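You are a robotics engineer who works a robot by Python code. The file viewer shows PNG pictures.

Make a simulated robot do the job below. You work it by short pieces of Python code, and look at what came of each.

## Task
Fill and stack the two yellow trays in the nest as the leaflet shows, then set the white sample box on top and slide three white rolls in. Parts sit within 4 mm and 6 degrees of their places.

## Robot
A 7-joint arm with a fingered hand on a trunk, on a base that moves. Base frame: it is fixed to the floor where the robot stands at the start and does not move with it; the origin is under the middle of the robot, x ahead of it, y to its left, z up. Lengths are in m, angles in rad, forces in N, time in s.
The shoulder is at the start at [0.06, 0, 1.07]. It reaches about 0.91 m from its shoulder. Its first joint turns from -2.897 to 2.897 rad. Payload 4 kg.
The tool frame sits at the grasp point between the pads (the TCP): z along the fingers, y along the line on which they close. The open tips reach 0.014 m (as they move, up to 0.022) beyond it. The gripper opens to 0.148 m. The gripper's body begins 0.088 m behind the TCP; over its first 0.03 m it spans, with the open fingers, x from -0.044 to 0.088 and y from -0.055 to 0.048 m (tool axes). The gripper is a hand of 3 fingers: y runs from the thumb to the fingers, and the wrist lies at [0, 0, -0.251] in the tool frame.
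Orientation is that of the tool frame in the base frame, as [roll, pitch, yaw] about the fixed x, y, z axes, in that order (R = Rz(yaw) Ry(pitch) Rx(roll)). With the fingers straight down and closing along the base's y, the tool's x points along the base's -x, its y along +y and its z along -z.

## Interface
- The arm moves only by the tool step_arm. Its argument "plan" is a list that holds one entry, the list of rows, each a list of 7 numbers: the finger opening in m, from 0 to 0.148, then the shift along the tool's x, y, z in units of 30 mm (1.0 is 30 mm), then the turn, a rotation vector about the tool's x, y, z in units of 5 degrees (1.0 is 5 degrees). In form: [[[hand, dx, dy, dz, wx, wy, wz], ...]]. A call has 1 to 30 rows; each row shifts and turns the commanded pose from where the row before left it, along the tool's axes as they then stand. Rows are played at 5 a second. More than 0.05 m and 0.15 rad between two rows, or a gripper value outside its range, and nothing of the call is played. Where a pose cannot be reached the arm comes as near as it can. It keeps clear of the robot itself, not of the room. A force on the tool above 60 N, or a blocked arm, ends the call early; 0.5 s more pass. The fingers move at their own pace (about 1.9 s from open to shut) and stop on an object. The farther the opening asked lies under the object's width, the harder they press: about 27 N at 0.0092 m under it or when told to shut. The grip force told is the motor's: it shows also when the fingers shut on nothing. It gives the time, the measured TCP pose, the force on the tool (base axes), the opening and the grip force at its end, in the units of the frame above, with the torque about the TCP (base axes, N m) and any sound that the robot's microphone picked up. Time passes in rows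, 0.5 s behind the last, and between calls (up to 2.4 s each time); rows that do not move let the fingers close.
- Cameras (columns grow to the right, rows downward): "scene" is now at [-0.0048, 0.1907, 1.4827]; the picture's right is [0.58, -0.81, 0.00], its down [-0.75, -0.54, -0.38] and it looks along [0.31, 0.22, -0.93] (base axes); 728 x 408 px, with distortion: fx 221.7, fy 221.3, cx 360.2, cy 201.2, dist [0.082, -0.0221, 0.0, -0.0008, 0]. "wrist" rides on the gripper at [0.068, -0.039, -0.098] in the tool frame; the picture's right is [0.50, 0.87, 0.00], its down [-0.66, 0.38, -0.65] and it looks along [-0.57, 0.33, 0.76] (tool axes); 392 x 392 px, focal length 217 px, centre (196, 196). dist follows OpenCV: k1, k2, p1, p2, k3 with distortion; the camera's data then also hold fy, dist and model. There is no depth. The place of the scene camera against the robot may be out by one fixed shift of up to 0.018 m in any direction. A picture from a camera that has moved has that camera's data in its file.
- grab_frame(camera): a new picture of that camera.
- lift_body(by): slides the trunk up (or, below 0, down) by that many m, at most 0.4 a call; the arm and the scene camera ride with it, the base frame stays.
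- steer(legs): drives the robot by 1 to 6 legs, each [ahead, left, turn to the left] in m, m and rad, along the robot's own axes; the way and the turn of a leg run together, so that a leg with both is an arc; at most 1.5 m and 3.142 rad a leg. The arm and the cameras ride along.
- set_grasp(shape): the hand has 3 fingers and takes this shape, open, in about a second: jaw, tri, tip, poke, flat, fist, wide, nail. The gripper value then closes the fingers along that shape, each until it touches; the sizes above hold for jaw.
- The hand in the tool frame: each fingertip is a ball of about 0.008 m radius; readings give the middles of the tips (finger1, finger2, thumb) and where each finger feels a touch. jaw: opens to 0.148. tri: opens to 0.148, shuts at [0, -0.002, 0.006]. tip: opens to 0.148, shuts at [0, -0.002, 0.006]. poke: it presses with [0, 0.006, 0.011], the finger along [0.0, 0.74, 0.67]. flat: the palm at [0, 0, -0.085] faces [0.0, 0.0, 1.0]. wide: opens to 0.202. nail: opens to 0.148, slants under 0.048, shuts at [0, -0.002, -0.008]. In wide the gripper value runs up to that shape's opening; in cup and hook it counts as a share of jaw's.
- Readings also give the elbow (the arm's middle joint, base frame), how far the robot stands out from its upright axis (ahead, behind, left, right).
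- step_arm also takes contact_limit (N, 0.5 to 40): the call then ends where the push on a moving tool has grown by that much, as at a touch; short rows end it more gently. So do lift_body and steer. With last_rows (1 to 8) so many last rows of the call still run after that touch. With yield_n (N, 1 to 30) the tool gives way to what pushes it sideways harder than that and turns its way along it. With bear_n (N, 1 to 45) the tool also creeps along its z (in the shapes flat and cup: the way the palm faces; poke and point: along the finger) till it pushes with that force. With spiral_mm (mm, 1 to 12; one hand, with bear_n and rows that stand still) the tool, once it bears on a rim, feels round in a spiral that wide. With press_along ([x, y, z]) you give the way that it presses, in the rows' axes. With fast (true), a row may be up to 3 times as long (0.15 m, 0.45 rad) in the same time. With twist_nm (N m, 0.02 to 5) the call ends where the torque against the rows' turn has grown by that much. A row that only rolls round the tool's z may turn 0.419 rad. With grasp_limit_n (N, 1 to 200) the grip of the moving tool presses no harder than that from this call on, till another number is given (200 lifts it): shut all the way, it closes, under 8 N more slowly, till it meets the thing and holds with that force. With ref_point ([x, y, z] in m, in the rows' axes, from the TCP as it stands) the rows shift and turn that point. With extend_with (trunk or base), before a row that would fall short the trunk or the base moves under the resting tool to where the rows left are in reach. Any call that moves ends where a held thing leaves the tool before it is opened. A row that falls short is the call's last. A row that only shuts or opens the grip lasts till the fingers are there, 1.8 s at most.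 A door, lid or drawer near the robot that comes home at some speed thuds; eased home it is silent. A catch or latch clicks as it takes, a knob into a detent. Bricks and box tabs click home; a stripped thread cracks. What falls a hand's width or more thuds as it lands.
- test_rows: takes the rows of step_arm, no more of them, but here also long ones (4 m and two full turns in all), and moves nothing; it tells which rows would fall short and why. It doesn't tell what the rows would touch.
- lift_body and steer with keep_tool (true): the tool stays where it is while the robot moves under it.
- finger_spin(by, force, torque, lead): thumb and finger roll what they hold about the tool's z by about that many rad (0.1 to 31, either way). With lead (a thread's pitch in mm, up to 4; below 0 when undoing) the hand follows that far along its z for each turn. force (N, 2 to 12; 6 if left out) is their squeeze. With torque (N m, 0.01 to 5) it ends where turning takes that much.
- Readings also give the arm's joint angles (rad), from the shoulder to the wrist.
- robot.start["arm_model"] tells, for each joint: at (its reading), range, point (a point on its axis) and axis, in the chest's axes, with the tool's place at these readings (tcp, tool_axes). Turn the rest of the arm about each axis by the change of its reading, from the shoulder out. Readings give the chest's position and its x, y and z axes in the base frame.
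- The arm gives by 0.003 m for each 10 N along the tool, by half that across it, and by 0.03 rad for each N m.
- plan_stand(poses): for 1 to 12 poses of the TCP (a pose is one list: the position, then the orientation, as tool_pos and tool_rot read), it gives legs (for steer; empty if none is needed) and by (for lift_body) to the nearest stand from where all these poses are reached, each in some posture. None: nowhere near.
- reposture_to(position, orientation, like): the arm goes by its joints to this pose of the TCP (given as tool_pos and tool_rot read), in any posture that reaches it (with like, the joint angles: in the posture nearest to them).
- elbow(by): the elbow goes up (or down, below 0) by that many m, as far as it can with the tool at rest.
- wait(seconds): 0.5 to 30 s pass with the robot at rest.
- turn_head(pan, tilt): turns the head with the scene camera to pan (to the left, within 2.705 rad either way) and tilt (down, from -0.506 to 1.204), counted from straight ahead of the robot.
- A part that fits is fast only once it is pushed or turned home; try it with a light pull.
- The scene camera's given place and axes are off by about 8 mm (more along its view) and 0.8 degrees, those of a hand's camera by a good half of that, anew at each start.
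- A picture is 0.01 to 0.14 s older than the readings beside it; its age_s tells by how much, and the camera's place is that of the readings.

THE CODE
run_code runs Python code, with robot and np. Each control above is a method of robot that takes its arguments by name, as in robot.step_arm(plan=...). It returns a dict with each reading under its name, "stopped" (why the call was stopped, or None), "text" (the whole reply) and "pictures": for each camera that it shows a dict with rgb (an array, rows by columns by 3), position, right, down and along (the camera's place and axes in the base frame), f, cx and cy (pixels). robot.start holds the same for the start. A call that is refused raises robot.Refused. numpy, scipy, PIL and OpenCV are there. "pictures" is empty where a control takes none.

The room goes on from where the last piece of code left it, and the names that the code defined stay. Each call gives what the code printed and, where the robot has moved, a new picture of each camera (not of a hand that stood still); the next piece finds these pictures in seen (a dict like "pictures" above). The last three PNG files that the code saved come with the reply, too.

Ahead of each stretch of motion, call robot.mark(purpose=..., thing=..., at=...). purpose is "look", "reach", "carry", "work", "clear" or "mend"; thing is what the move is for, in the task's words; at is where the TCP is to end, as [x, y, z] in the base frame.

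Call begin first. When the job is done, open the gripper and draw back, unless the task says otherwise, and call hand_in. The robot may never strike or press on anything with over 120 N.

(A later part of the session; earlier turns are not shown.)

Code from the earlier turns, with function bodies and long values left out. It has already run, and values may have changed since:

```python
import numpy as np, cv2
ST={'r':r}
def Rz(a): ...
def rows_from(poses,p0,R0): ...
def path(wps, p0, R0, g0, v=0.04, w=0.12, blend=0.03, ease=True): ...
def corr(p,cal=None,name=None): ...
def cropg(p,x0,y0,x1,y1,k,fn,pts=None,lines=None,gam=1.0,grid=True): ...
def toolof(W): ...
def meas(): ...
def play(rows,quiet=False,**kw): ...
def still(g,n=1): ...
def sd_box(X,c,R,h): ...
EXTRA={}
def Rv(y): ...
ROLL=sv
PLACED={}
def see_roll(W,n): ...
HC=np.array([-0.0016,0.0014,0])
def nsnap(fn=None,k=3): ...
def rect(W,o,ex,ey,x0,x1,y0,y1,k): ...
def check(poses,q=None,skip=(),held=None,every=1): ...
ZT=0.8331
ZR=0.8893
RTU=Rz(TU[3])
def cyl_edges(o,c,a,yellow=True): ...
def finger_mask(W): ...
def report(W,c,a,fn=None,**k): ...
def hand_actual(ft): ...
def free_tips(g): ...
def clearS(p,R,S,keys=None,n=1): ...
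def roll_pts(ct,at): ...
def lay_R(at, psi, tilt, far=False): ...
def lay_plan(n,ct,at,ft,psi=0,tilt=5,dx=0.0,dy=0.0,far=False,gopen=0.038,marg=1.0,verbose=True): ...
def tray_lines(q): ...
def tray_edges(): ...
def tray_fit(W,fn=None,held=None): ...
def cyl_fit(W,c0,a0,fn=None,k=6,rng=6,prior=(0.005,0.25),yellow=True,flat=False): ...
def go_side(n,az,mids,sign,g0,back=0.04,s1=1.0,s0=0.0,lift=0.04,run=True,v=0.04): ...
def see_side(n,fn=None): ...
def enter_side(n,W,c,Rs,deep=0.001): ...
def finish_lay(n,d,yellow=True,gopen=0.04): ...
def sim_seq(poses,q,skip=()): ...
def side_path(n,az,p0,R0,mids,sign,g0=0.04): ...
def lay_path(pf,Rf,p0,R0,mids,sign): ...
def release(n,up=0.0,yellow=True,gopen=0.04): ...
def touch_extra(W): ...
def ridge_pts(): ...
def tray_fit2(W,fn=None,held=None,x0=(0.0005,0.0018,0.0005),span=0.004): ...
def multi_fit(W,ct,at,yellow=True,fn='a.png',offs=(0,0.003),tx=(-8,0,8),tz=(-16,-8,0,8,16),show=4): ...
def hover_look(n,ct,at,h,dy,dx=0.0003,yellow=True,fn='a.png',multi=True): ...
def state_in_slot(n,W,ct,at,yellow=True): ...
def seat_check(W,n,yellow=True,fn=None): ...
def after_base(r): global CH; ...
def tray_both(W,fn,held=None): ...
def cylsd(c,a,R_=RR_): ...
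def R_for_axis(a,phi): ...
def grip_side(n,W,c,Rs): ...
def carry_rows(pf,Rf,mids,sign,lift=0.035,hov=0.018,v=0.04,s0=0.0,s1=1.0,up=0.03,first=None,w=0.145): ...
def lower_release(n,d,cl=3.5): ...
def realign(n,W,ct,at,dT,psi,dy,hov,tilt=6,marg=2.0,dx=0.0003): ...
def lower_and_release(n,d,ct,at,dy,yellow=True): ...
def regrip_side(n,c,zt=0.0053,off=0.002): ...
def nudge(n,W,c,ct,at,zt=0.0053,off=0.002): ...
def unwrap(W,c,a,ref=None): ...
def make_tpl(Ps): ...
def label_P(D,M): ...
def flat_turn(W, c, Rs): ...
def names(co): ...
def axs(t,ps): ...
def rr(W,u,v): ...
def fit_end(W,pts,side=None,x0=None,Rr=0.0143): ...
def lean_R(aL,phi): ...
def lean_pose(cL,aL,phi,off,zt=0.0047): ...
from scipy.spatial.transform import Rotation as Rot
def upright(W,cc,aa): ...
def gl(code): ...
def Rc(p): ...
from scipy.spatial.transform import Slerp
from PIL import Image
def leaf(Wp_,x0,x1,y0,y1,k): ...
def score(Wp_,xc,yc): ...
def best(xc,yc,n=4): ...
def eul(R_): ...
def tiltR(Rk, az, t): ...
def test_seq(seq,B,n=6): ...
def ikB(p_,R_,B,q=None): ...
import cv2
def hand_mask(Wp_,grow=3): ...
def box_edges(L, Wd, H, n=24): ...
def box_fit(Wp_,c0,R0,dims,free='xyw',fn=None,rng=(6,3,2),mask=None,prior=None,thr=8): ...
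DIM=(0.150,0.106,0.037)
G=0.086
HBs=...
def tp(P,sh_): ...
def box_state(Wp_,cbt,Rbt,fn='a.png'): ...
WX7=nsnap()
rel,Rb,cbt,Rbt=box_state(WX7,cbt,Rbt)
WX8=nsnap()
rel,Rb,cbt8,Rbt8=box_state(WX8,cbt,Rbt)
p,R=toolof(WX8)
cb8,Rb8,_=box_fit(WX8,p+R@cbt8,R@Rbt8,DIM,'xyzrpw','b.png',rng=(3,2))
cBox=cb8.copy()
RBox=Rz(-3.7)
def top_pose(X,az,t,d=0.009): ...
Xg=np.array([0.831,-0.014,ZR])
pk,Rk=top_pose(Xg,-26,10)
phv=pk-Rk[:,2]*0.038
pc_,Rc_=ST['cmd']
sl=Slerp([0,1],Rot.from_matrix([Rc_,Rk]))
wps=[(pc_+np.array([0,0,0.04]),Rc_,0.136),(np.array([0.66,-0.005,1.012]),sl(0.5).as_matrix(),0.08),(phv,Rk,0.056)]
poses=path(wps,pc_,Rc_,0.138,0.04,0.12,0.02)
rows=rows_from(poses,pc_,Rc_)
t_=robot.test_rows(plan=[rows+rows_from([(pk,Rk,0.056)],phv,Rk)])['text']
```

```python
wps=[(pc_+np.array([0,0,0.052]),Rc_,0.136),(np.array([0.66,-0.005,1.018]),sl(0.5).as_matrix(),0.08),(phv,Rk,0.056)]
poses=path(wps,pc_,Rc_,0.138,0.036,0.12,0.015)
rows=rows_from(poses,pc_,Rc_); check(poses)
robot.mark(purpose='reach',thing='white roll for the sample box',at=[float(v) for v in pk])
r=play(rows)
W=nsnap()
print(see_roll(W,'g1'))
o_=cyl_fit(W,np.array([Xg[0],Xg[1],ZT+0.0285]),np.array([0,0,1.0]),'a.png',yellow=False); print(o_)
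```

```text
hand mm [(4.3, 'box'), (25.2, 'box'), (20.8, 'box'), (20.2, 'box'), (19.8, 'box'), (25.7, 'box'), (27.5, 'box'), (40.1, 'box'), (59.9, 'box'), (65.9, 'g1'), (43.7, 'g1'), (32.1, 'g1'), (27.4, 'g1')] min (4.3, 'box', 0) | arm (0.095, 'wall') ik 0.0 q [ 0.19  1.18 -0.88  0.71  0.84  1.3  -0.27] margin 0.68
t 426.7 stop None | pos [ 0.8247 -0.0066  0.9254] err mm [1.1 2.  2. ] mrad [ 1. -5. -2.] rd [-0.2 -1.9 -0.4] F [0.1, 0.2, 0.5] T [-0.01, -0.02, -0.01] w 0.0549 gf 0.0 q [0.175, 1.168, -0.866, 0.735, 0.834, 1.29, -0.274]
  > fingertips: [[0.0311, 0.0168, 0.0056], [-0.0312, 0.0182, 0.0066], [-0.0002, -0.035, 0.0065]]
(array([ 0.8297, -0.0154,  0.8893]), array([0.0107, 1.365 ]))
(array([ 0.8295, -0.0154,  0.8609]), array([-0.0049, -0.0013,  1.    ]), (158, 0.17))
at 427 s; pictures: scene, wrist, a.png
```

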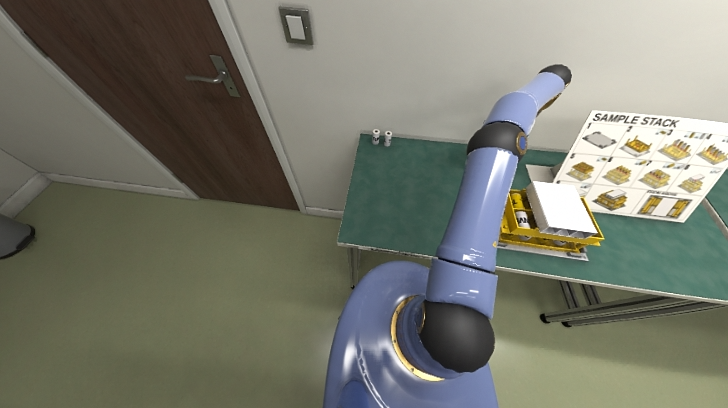

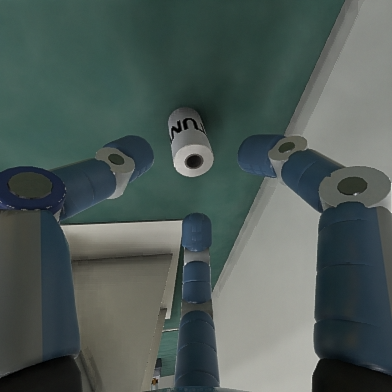

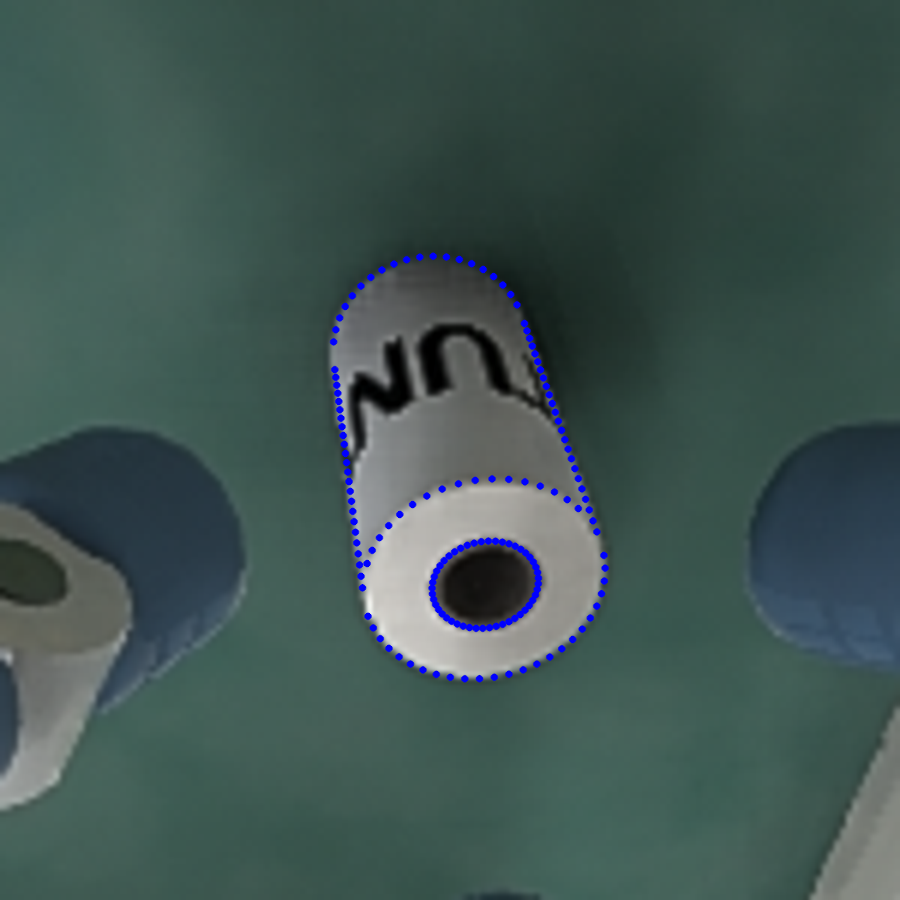

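```python
def grab_top(name,W,X,az,t,d=0.009):
    pk,Rk=top_pose(X,az,t,d)
    p,R=toolof(W); pc_,Rc_=ST['cmd']
    pn=pc_+(pk-p); Rn=Rc_
    poses=path([(pn,Rn,0.046)],pc_,Rc_,ST['g'],0.018,0.12)
    rows=rows_from(poses,pc_,Rc_)
    t_=robot.test_rows(plan=[rows])['text']; assert 'every row' in t_, t_
    robot.mark(purpose='reach',thing='white roll for the sample box',at=[float(v) for v in pk])
    r=play(rows+still(0.046,1)+still(0.0,2),False,grasp_limit_n=12)
    W=nsnap(); p,R=toolof(W)
    c_,a_,o_=cyl_fit(W,np.array([X[0],X[1],X[2]-0.0285]),np.array([0,0,1.0]),'a.png',yellow=False)
    print(c_,a_,o_,'in tool',R.T@(c_-p)*1000,R.T@a_)
    return W,R.T@(c_-p),R.T@a_
W,ctw,atw=grab_top('g1',W,np.array([0.8296,-0.0154,0.8894]),-26,10)
```

```text
t 429.6 stop None | pos [ 0.8287 -0.0133  0.8875] err mm [1.7 1.6 3.4] mrad [-0. -7. -1.] rd [ 0.3 -3.5 -1.5] F [0.4, -0.5, 0.4] T [0.04, -0.04, 0.0] w 0.0263 gf 12.0 q [0.201, 1.232, -0.838, 0.714, 0.843, 1.236, -0.279]
  > mean force: [-0.02, 0.03, 0.31]
  > fingertips: [[0.018, 0.0092, 0.0048], [-0.0178, 0.0104, 0.0054], [0.0003, -0.0179, 0.0047]]
  > touch: [[0.0129, 0.0066, 0.0043], [-0.0129, 0.0076, 0.0053], [0.0002, -0.012, 0.0057]]
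[ 0.832  -0.0152  0.8626] [-0.0511  0.0353  0.9981] (114, 0.24) in tool [-0.3506 -0.7205 25.1762] [ 0.0119  0.1191 -0.9928]
at 430 s; pictures: scene, wrist, a.png
```

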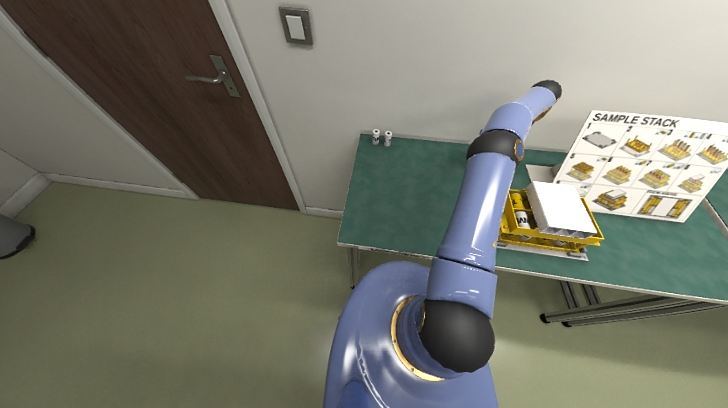

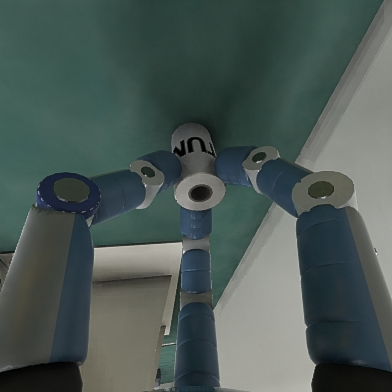

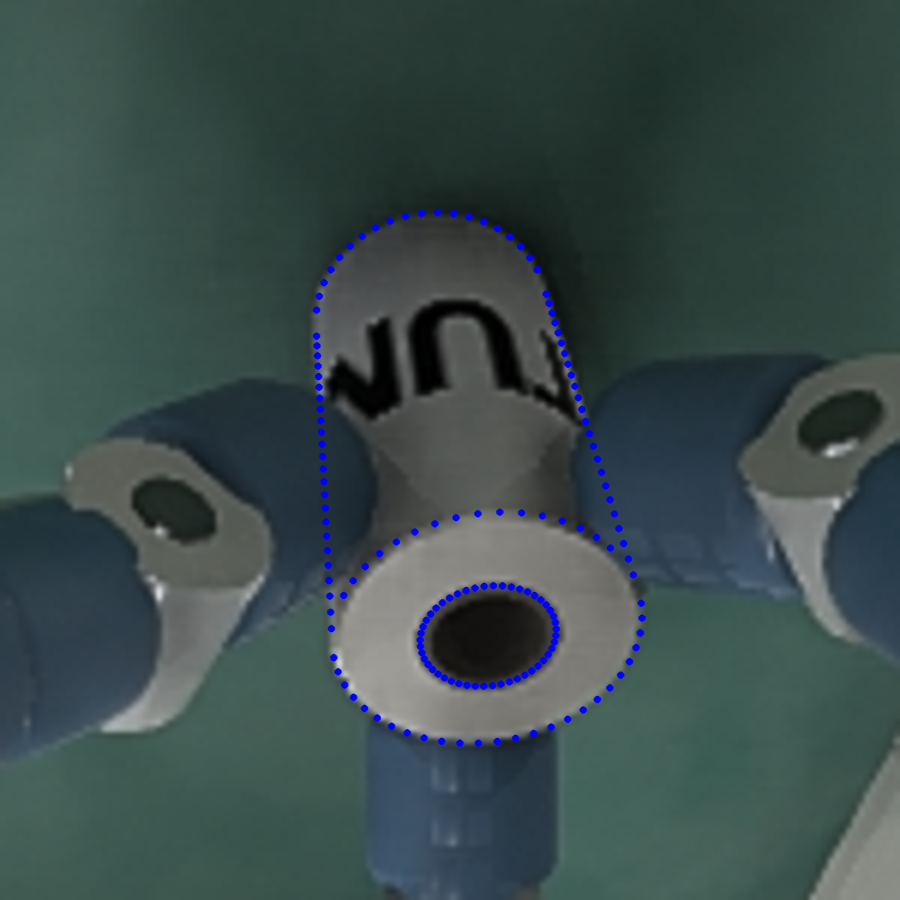

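```python
def align(a,b):
    v=np.cross(a,b); n=np.linalg.norm(v)
    return np.eye(3) if n<1e-9 else Rot.from_rotvec(v/n*np.arctan2(n,a@b)).as_matrix()
PITCH=0.0343
def ins_pose(cB_,RB_,k,Xtip,ct_,at_,zs=0.0178):
    # roll's leading end at box X = Xtip, in slot k (-1 right, 0, +1 left)
    R0=np.stack([RB_[:,1],RB_[:,2],RB_[:,0]],1)
    Rt_=R0@align(at_,np.array([0,0,-1.0]))
    c_=cB_+RB_@np.array([Xtip-0.0285,k*PITCH,zs])
    return c_-Rt_@ct_,Rt_
def carry_top(k,mids,ct_,at_,run=False):
    ph_,Rh_=ins_pose(cBox,RBox,k,-0.075-0.022,ct_,at_)
    pc_,Rc_=ST['cmd']; sl=Slerp([0,1],Rot.from_matrix([Rc_,Rh_]))
    wps=[(np.array(m_[:3]),sl(m_[3]).as_matrix(),0.0) for m_ in mids]+[(ph_,Rh_,0.0)]
    poses=path(wps,pc_,Rc_,0.0,0.04,0.13,0.04)
    rows=rows_from(poses,pc_,Rc_)
    t_=robot.test_rows(plan=[rows])['text'] if len(rows)<=30 else 'long'; print(len(rows),t_.split('fingertips')[0][:300])
    check([(a_,b_,0.028) for a_,b_,_ in poses],held=roll_pts(ct_,at_),skip=('g1',) )
    return rows,ph_,t_
ROLL.pop('g1',None)
mids=[(0.81,-0.008,0.935,0.0),(0.69,-0.03,1.05,0.25),(0.50,-0.08,1.055,0.68),(0.385,-0.098,1.0,0.93)]
rows,ph_,t_=carry_top(-1,mids,ctw,atw); print(ph_)
```

```text
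17 every row is in reach

hand mm [(13.1, 'table'), (47.5, 'table'), (75.0, 'table'), (69.3, 'leaflet'), (62.5, 'box'), (62.4, 'box'), (52.2, 'box'), (36.6, 'box'), (26.2, 'box'), (31.0, 'box'), (35.7, 'box'), (33.8, 'box'), (24.2, 'box'), (13.2, 'box'), (25.5, 'box'), (23.6, 'box'), (22.0, 'box')] min (13.1, 'table', 0) | arm (0.097, 'wall') ik 0.0 q [ 1.42  0.98 -0.37  2.05  1.62  1.99 -3.  ] margin 0.0
[ 0.3927 -0.0944  0.9579]
at 430 s; pictures: scene, wrist
```

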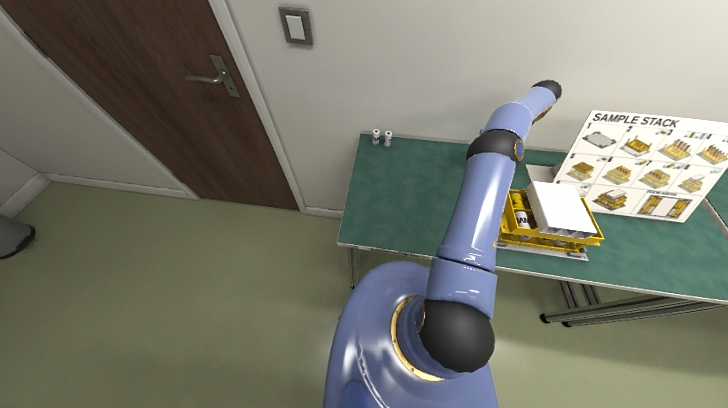

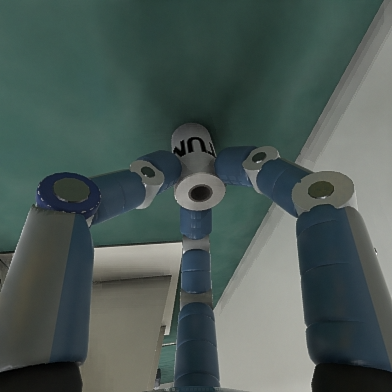

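```python
SPIN=0
def ins_pose(cB_,RB_,k,Xtip,ct_,at_,zs=0.0178):
    R0=np.stack([RB_[:,1],RB_[:,2],RB_[:,0]],1)@Rz(SPIN)
    Rt_=R0@align(at_,np.array([0,0,-1.0]))
    c_=cB_+RB_@np.array([Xtip-0.0285,k*PITCH,zs])
    return c_-Rt_@ct_,Rt_
mids=[(0.81,-0.008,0.935,0.0),(0.69,-0.03,1.05,0.25),(0.50,-0.08,1.062,0.68),(0.38,-0.098,1.01,0.93)]
for SPIN in (-60,60,90,120):
    print('spin',SPIN)
    rows,ph_,t_=carry_top(-1,mids,ctw,atw)
    Rh_=ins_pose(cBox,RBox,-1,-0.097,ctw,atw)[1]; print('camera dir',(Rh_@np.array([0.068,-0.039,-0.098])).round(3),'thumb',(-Rh_[:,1]).round(2))
```

```text
spin -60
19 every row is in reach

hand mm [(13.4, 'table'), (48.2, 'table'), (75.9, 'table'), (70.9, 'box'), (60.7, 'box'), (62.2, 'box'), (54.4, 'box'), (42.7, 'box'), (31.0, 'box'), (32.9, 'box'), (38.1, 'box'), (43.5, 'box'), (44.3, 'box'), (37.9, 'box'), (28.7, 'box'), (24.7, 'box'), (30.2, 'box'), (24.4, 'box'), (22.0, 'box')] min (13.4, 'table', 0) | arm (0.097, 'wall') ik 0.2996 q [ 1.22  1.07 -0.62  2.04  1.72  2.01 -3.  ] margin 0.0
camera dir [-0.094 -0.004 -0.083] thumb [ 0.06 -0.87 -0.5 ]
spin 60
18 every row is in reach

hand mm [(12.8, 'table'), (46.5, 'table'), (73.6, 'table'), (65.4, 'leaflet'), (68.4, 'box'), (68.0, 'box'), (58.2, 'box'), (42.3, 'box'), (28.9, 'box'), (32.8, 'box'), (38.7, 'box'), (42.0, 'box'), (37.6, 'box'), (27.9, 'box'), (23.7, 'box'), (30.3, 'box'), (24.4, 'box'), (22.0, 'box')] min (12.8, 'table', 0) | arm (0.097, 'wall') ik 0.0 q [ 1.37  0.94 -0.42  2.17  1.71  1.97 -1.97] margin 0.03
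camera dir [-0.088  0.083  0.033] thumb [ 0.17  0.85 -0.5 ]
spin 90
19 every row is in reach

hand mm [(12.8, 'table'), (46.7, 'table'), (73.8, 'table'), (63.7, 'leaflet'), (71.3, 'leaflet'), (70.6, 'box'), (61.6, 'box'), (44.7, 'box'), (30.3, 'box'), (30.5, 'box'), (35.6, 'box'), (41.0, 'box'), (42.0, 'box'), (35.9, 'box'), (26.7, 'box'), (23.6, 'box'), (30.2, 'box'), (24.4, 'box'), (22.0, 'box')] min (12.8, 'table', 0) | arm (0.097, 'wall') ik 0.0 q [ 1.35  0.89 -0.46  2.21  1.72  1.92 -1.43] margin 0.08
camera dir [-0.09   0.056  0.067] thumb [0.18 0.98 0.  ]
spin 120
20 every row is in reach

hand mm [(13.4, 'table'), (48.2, 'table'), (72.1, 'leaflet'), (61.8, 'leaflet'), (72.4, 'leaflet'), (72.1, 'box'), (60.5, 'box'), (43.3, 'box'), (30.7, 'box'), (29.6, 'box'), (34.2, 'box'), (39.0, 'box'), (43.2, 'box'), (41.1, 'box'), (34.2, 'box'), (25.8, 'box'), (23.5, 'box'), (30.3, 'box'), (24.5, 'box'), (22.0, 'box')] min (13.4, 'table', 0) | arm (0.097, 'wall') ik 0.0 q [ 1.32  0.85 -0.49  2.22  1.7   1.87 -0.88] margin 0.13
camera dir [-0.093  0.016  0.083] thumb [0.17 0.85 0.5 ]
at 430 s; pictures: scene, wrist
```

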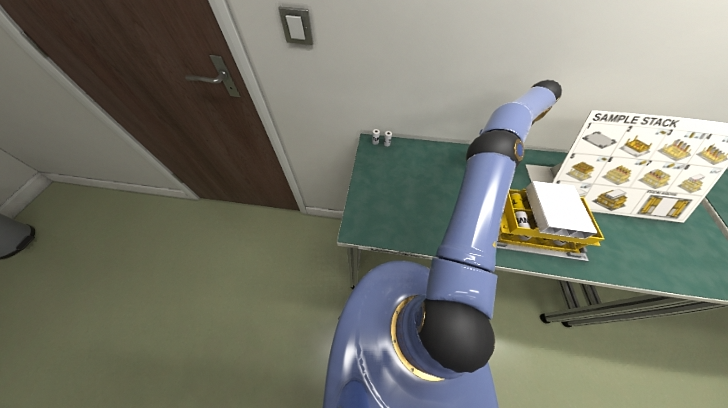

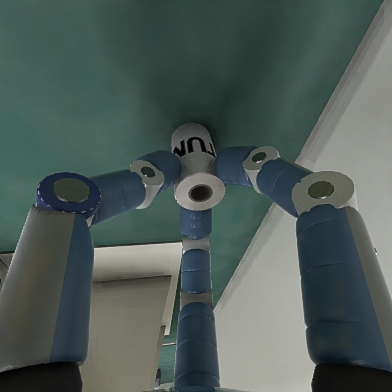

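```python
SPIN=120
rows,ph_,t_=carry_top(-1,mids,ctw,atw)
robot.mark(purpose='carry',thing='white roll into the sample box',at=[float(v) for v in ph_])
r=play(rows)
W=nsnap('b.png',4); p,R=toolof(W)
c_,a_,o_=cyl_fit(W,p+R@ctw,R@atw,'a.png',yellow=False)
print(c_,a_,o_,'in tool',R.T@(c_-p)*1000,R.T@a_)
```

```text
20 every row is in reach

hand mm [(13.4, 'table'), (48.2, 'table'), (72.1, 'leaflet'), (61.8, 'leaflet'), (72.4, 'leaflet'), (72.1, 'box'), (60.5, 'box'), (43.3, 'box'), (30.7, 'box'), (29.6, 'box'), (34.2, 'box'), (39.0, 'box'), (43.2, 'box'), (41.1, 'box'), (34.2, 'box'), (25.8, 'box'), (23.5, 'box'), (30.3, 'box'), (24.5, 'box'), (22.0, 'box')] min (13.4, 'table', 0) | arm (0.097, 'wall') ik 0.0 q [ 1.32  0.85 -0.49  2.22  1.7   1.87 -0.88] margin 0.13
t 434.1 stop None | pos [ 0.3944 -0.0934  0.9621] err mm [ 1.6 -0.8  0.7] mrad [ 4. -8. -3.] rd [-0.9 -2.  -2.5] F [-0.1, 0.6, 0.1] T [0.01, 0.02, -0.01] w 0.0262 gf 12.3 q [1.47, 0.813, -0.318, 2.21, 1.648, 1.749, -0.888]
  > fingertips: [[0.018, 0.0092, 0.0048], [-0.0178, 0.0104, 0.0054], [0.0003, -0.0179, 0.0047]]
  > touch: [[0.0134, 0.008, 0.0048], [-0.0138, 0.0083, 0.0053], [-0.0005, -0.0116, 0.0049]]
[ 0.4187 -0.0977  0.9603] [-0.997   0.0761 -0.0098] (109, 0.25) in tool [-0.6579  0.4381 24.7382] [ 0.0054  0.1124 -0.9936]
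at 434 s; pictures: scene, wrist, b.png, a.png
```

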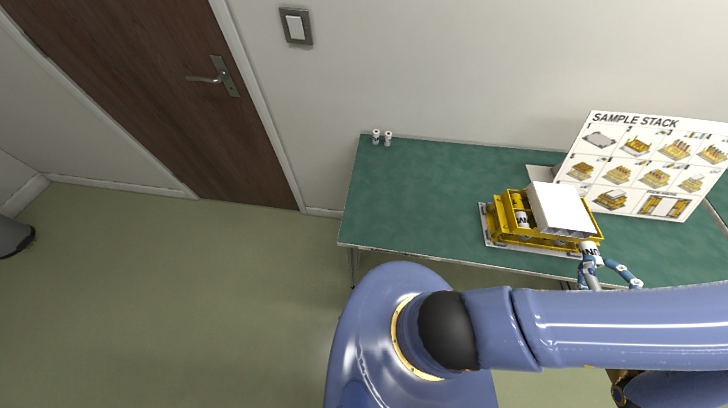

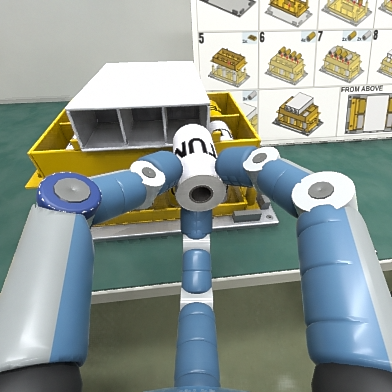

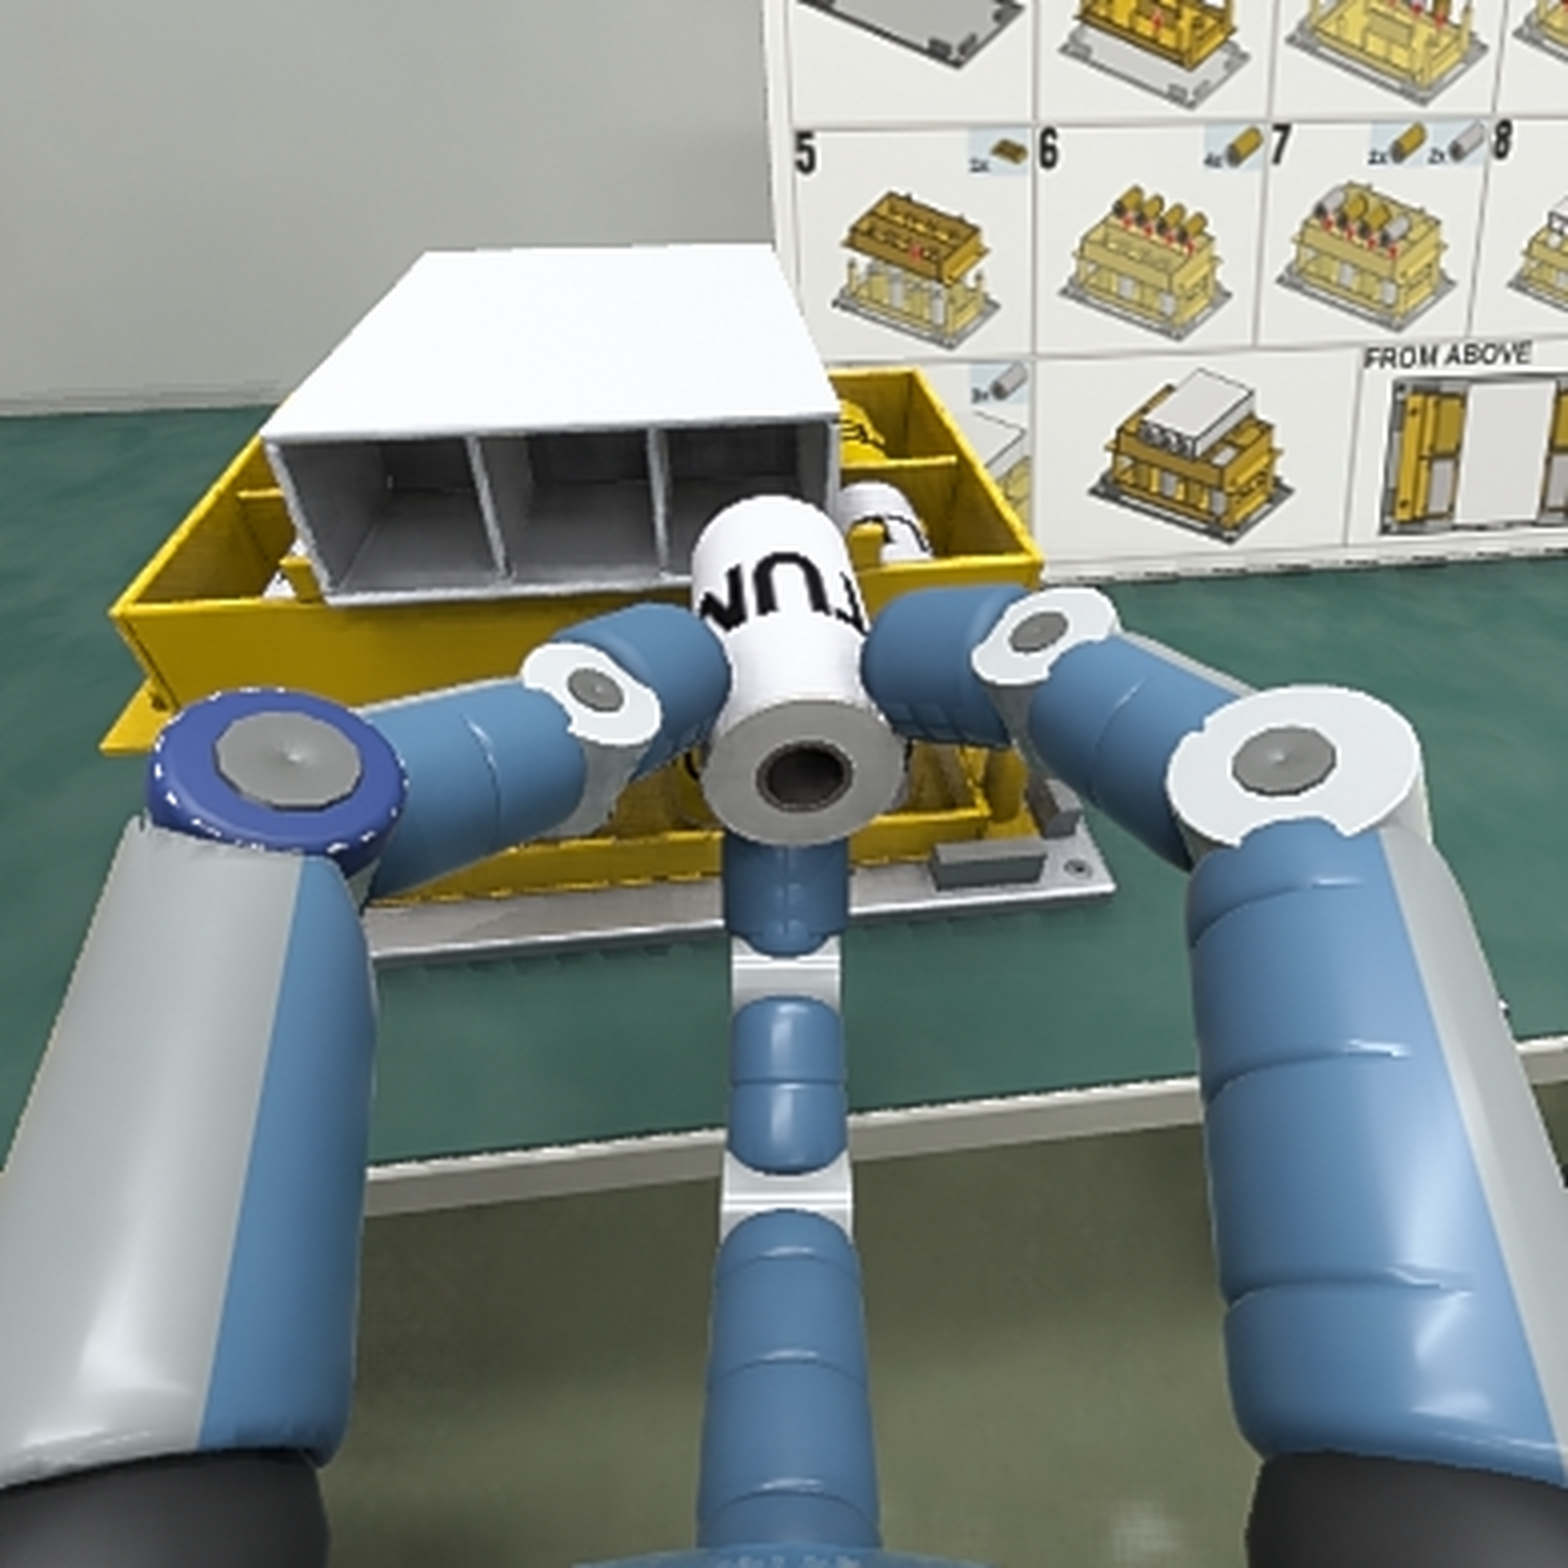

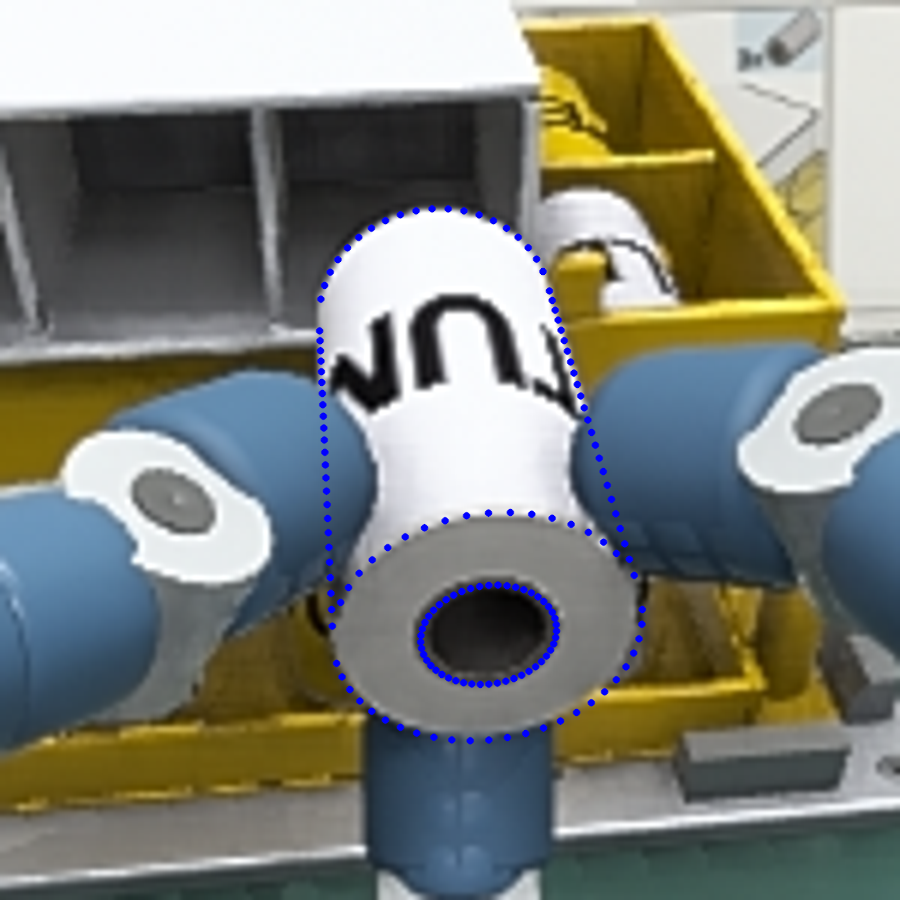

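```python
def roll_mask(Wp_,c_,a_,grow=2):
    q_=corr(Wp_); u=np.cross(a_,[0,0,1.0]); u/=np.linalg.norm(u); v=np.cross(a_,u)
    X=np.array([c_+a_*s+0.0146*(np.cos(t)*u+np.sin(t)*v) for s in (-0.0285,0.0285) for t in np.linspace(0,6.28,32)])
    Y=(X-q_['position'])@Rc(q_); uv=Y[:,:2]/Y[:,2:]*q_['f']+[q_['cx'],q_['cy']]
    m=np.zeros((392,392),np.uint8); cv2.fillConvexPoly(m,cv2.convexHull(uv.astype(np.float32)).astype(np.int32),1)
    return cv2.dilate(m,np.ones((2*grow+1,2*grow+1),np.uint8))>0
WI=W
m_=hand_mask(W,0)|roll_mask(W,c_,a_)
cbI,RbI,dI=box_fit(W,cBox,RBox,DIM,'xyzrpw','a.png',rng=(6,3,2,1.5),mask=m_)
cbJ,RbJ,dJ=box_fit(W,cbI,RbI,DIM,'xyzrpwLH',None,rng=(2,1.5),mask=m_)
print(tray_fit2(W,'b.png',held=np.vstack([np.hstack([(cbI+HBs[:,:3]@RbI.T-p)@R,HBs[:,3:]]),roll_pts(R.T@(c_-p),R.T@a_)])))
# rectified front face
k_=10000
im=np.asarray(rect(W,cbI+RbI@np.array([-0.075,0,0]),-RbI[:,1],RbI[:,2],-0.07,0.07,-0.01,0.045,k_)).astype(np.uint8).copy()
for Y in range(-70,71,10): cv2.line(im,(int((Y+70)*10),0),(int((Y+70)*10),12),(255,0,0),1)
for Z in range(-10,46,5): cv2.line(im,(0,int((45-Z)*10)),(12,int((45-Z)*10)),(255,0,0),1)
im2=np.asarray(rect(W,cbI+RbI@np.array([-0.075,0,0.0022]),-RbI[:,1],RbI[:,0],-0.07,0.07,-0.01,0.07,k_)).astype(float)
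im2=np.clip((im2/255)**0.7*300,0,255).astype(np.uint8)
Image.fromarray(np.vstack([im[:,:1400],im2[:,:1400]])).save('c.png'); print(im.shape,im2.shape)
```

```text
box [ 0.5423 -0.0694  0.9426] rpy [-0.17  1.06 -4.19] dims [150. 106.  37.] n 108 res 0.23
box [ 0.5436 -0.0694  0.9422] rpy [-0.13  1.38 -4.09] dims [154.8 106.   37.2] n 105 res 0.13
tray (ridges) shift mm [-1.2  2.3 -0.4] n 110 score 0.77
[-0.0012  0.0023 -0.0004]
(550, 1400, 3) (800, 1400, 3)
at 434 s; pictures: a.png, b.png, c.png
```

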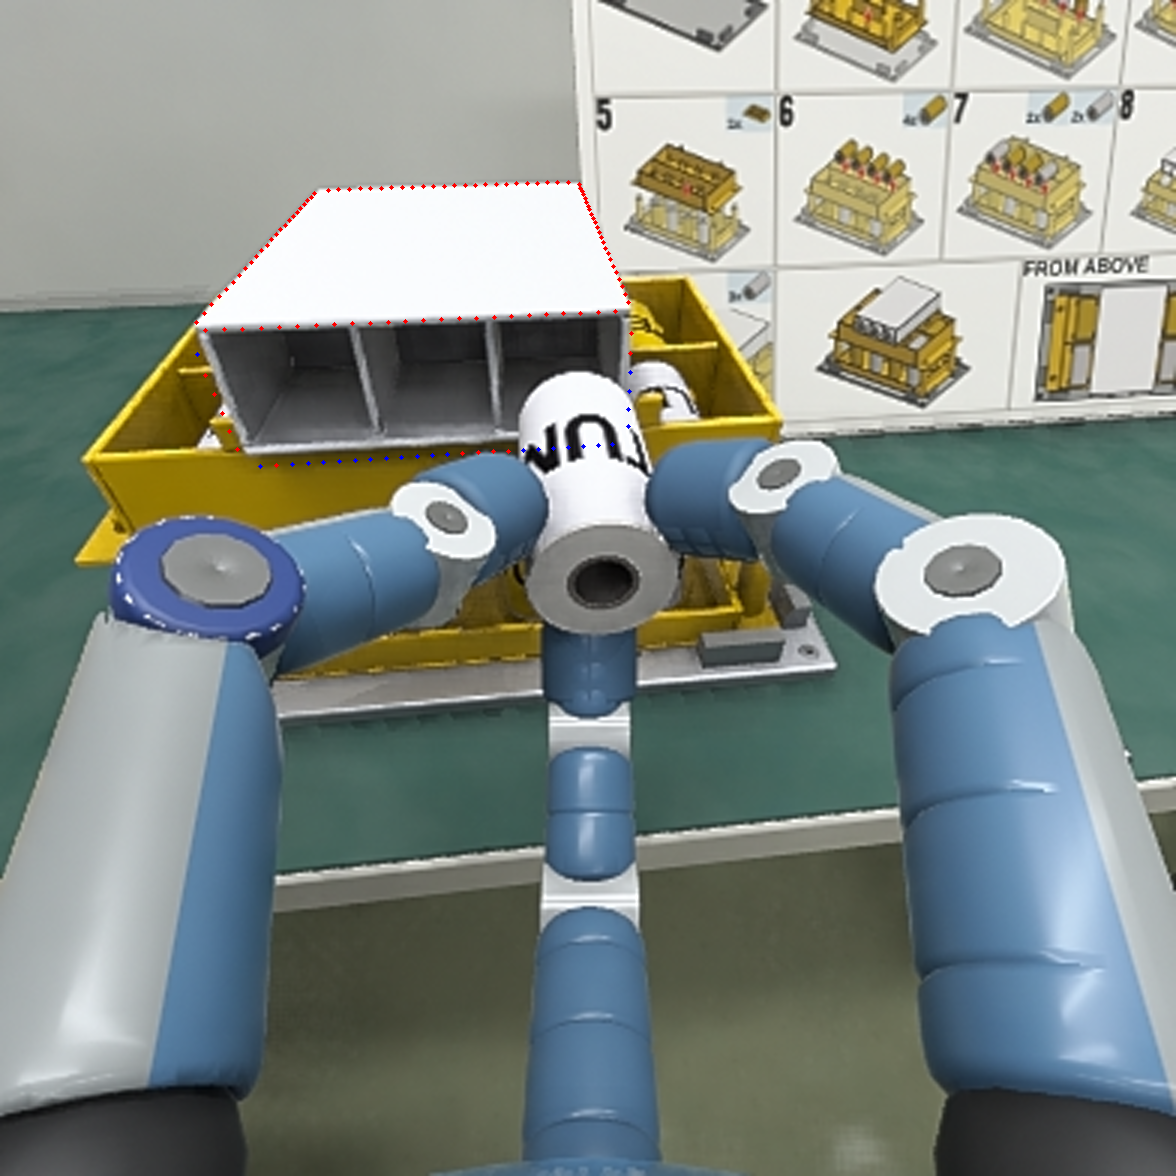

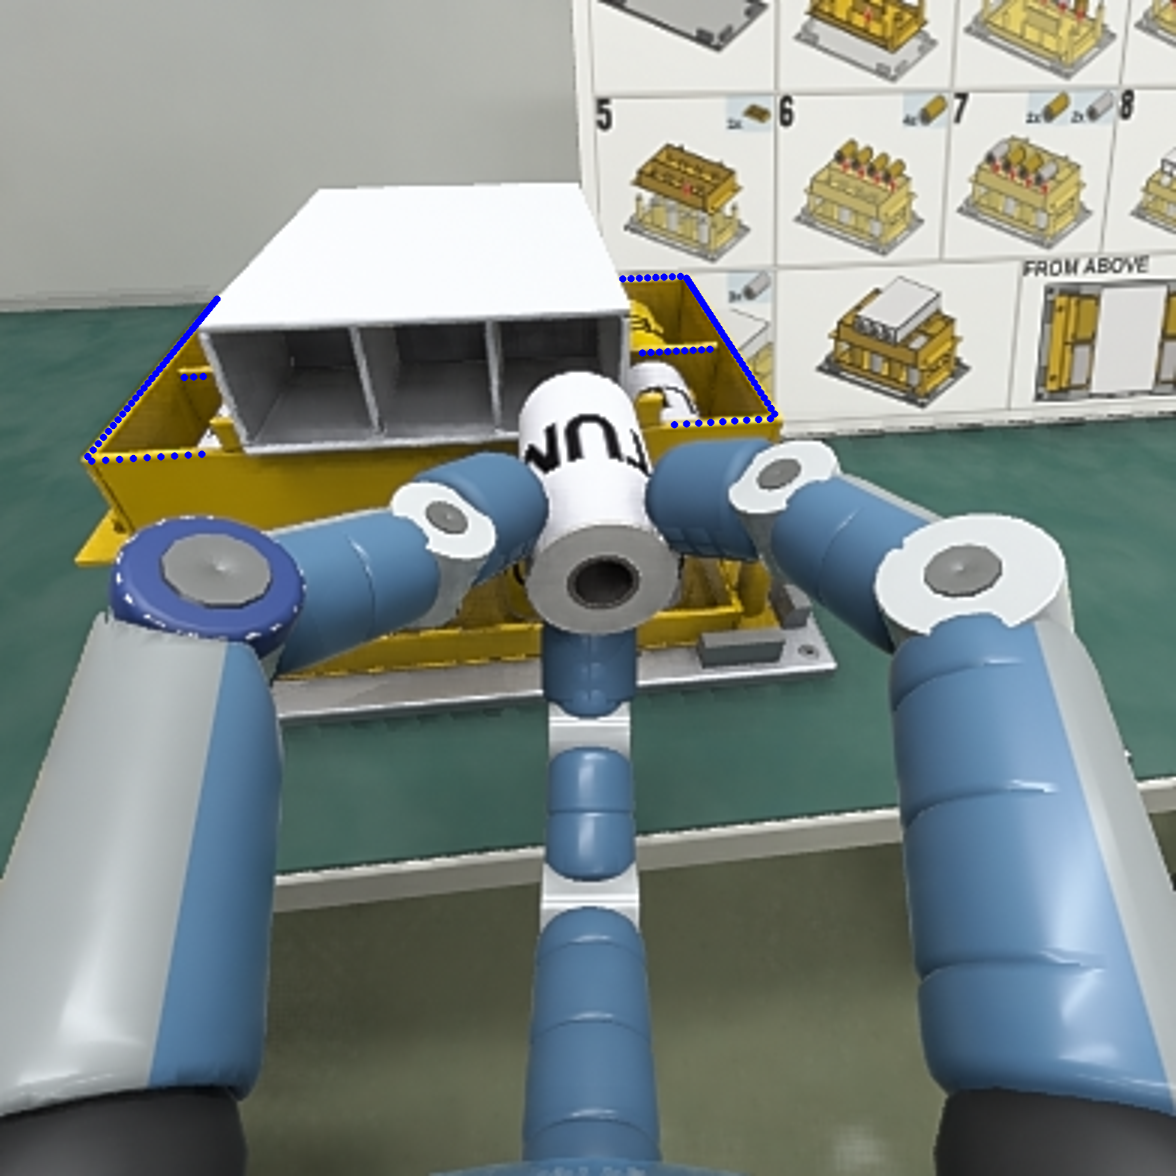

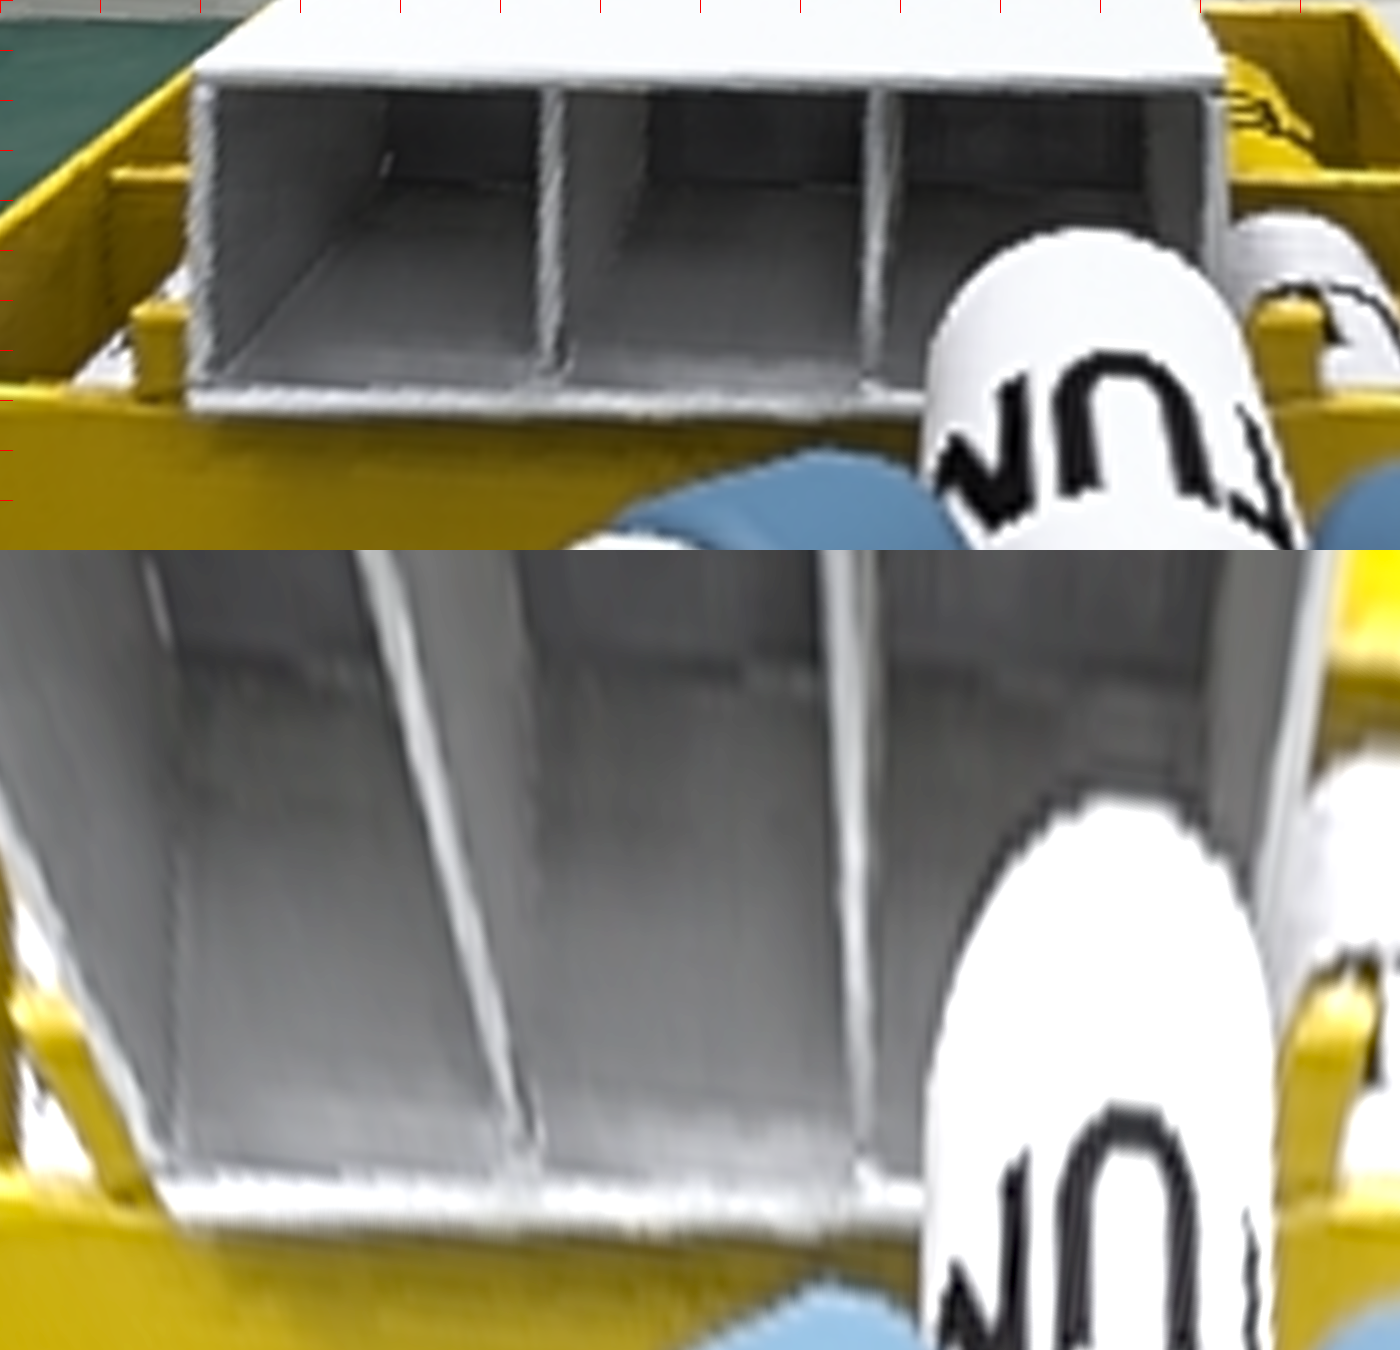

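```python
for c0_,H0 in ((cbI+np.array([0.0045,0,0.0005]),0.0345),(cbI+np.array([0.003,0,0.002]),0.034)):
    cbK,RbK,dK=box_fit(W,c0_,RbI,(0.150,0.1062,H0),'xyzrpwLH','a.png',rng=(3,2,1.5,1.5),mask=m_)
    print('front top centre',cbK+RbK@np.array([-dK[0]/2,0,dK[2]]),'front bottom',cbK+RbK@np.array([-dK[0]/2,0,0]))
cropg(W,55,50,245,170,8,'b.png')
```

```text
box [ 0.5449 -0.0695  0.9454] rpy [ 0.17  1.25 -4.07] dims [153.5 106.2  33.7] n 121 res 0.13
front top centre [ 0.4691 -0.0642  0.9808] front bottom [ 0.4684 -0.064   0.947 ]
box [ 0.5449 -0.0695  0.9454] rpy [ 0.16  1.25 -4.06] dims [153.4 106.2  33.7] n 122 res 0.13
front top centre [ 0.4691 -0.0642  0.9807] front bottom [ 0.4684 -0.0641  0.947 ]
at 434 s; pictures: a.png, b.png
```

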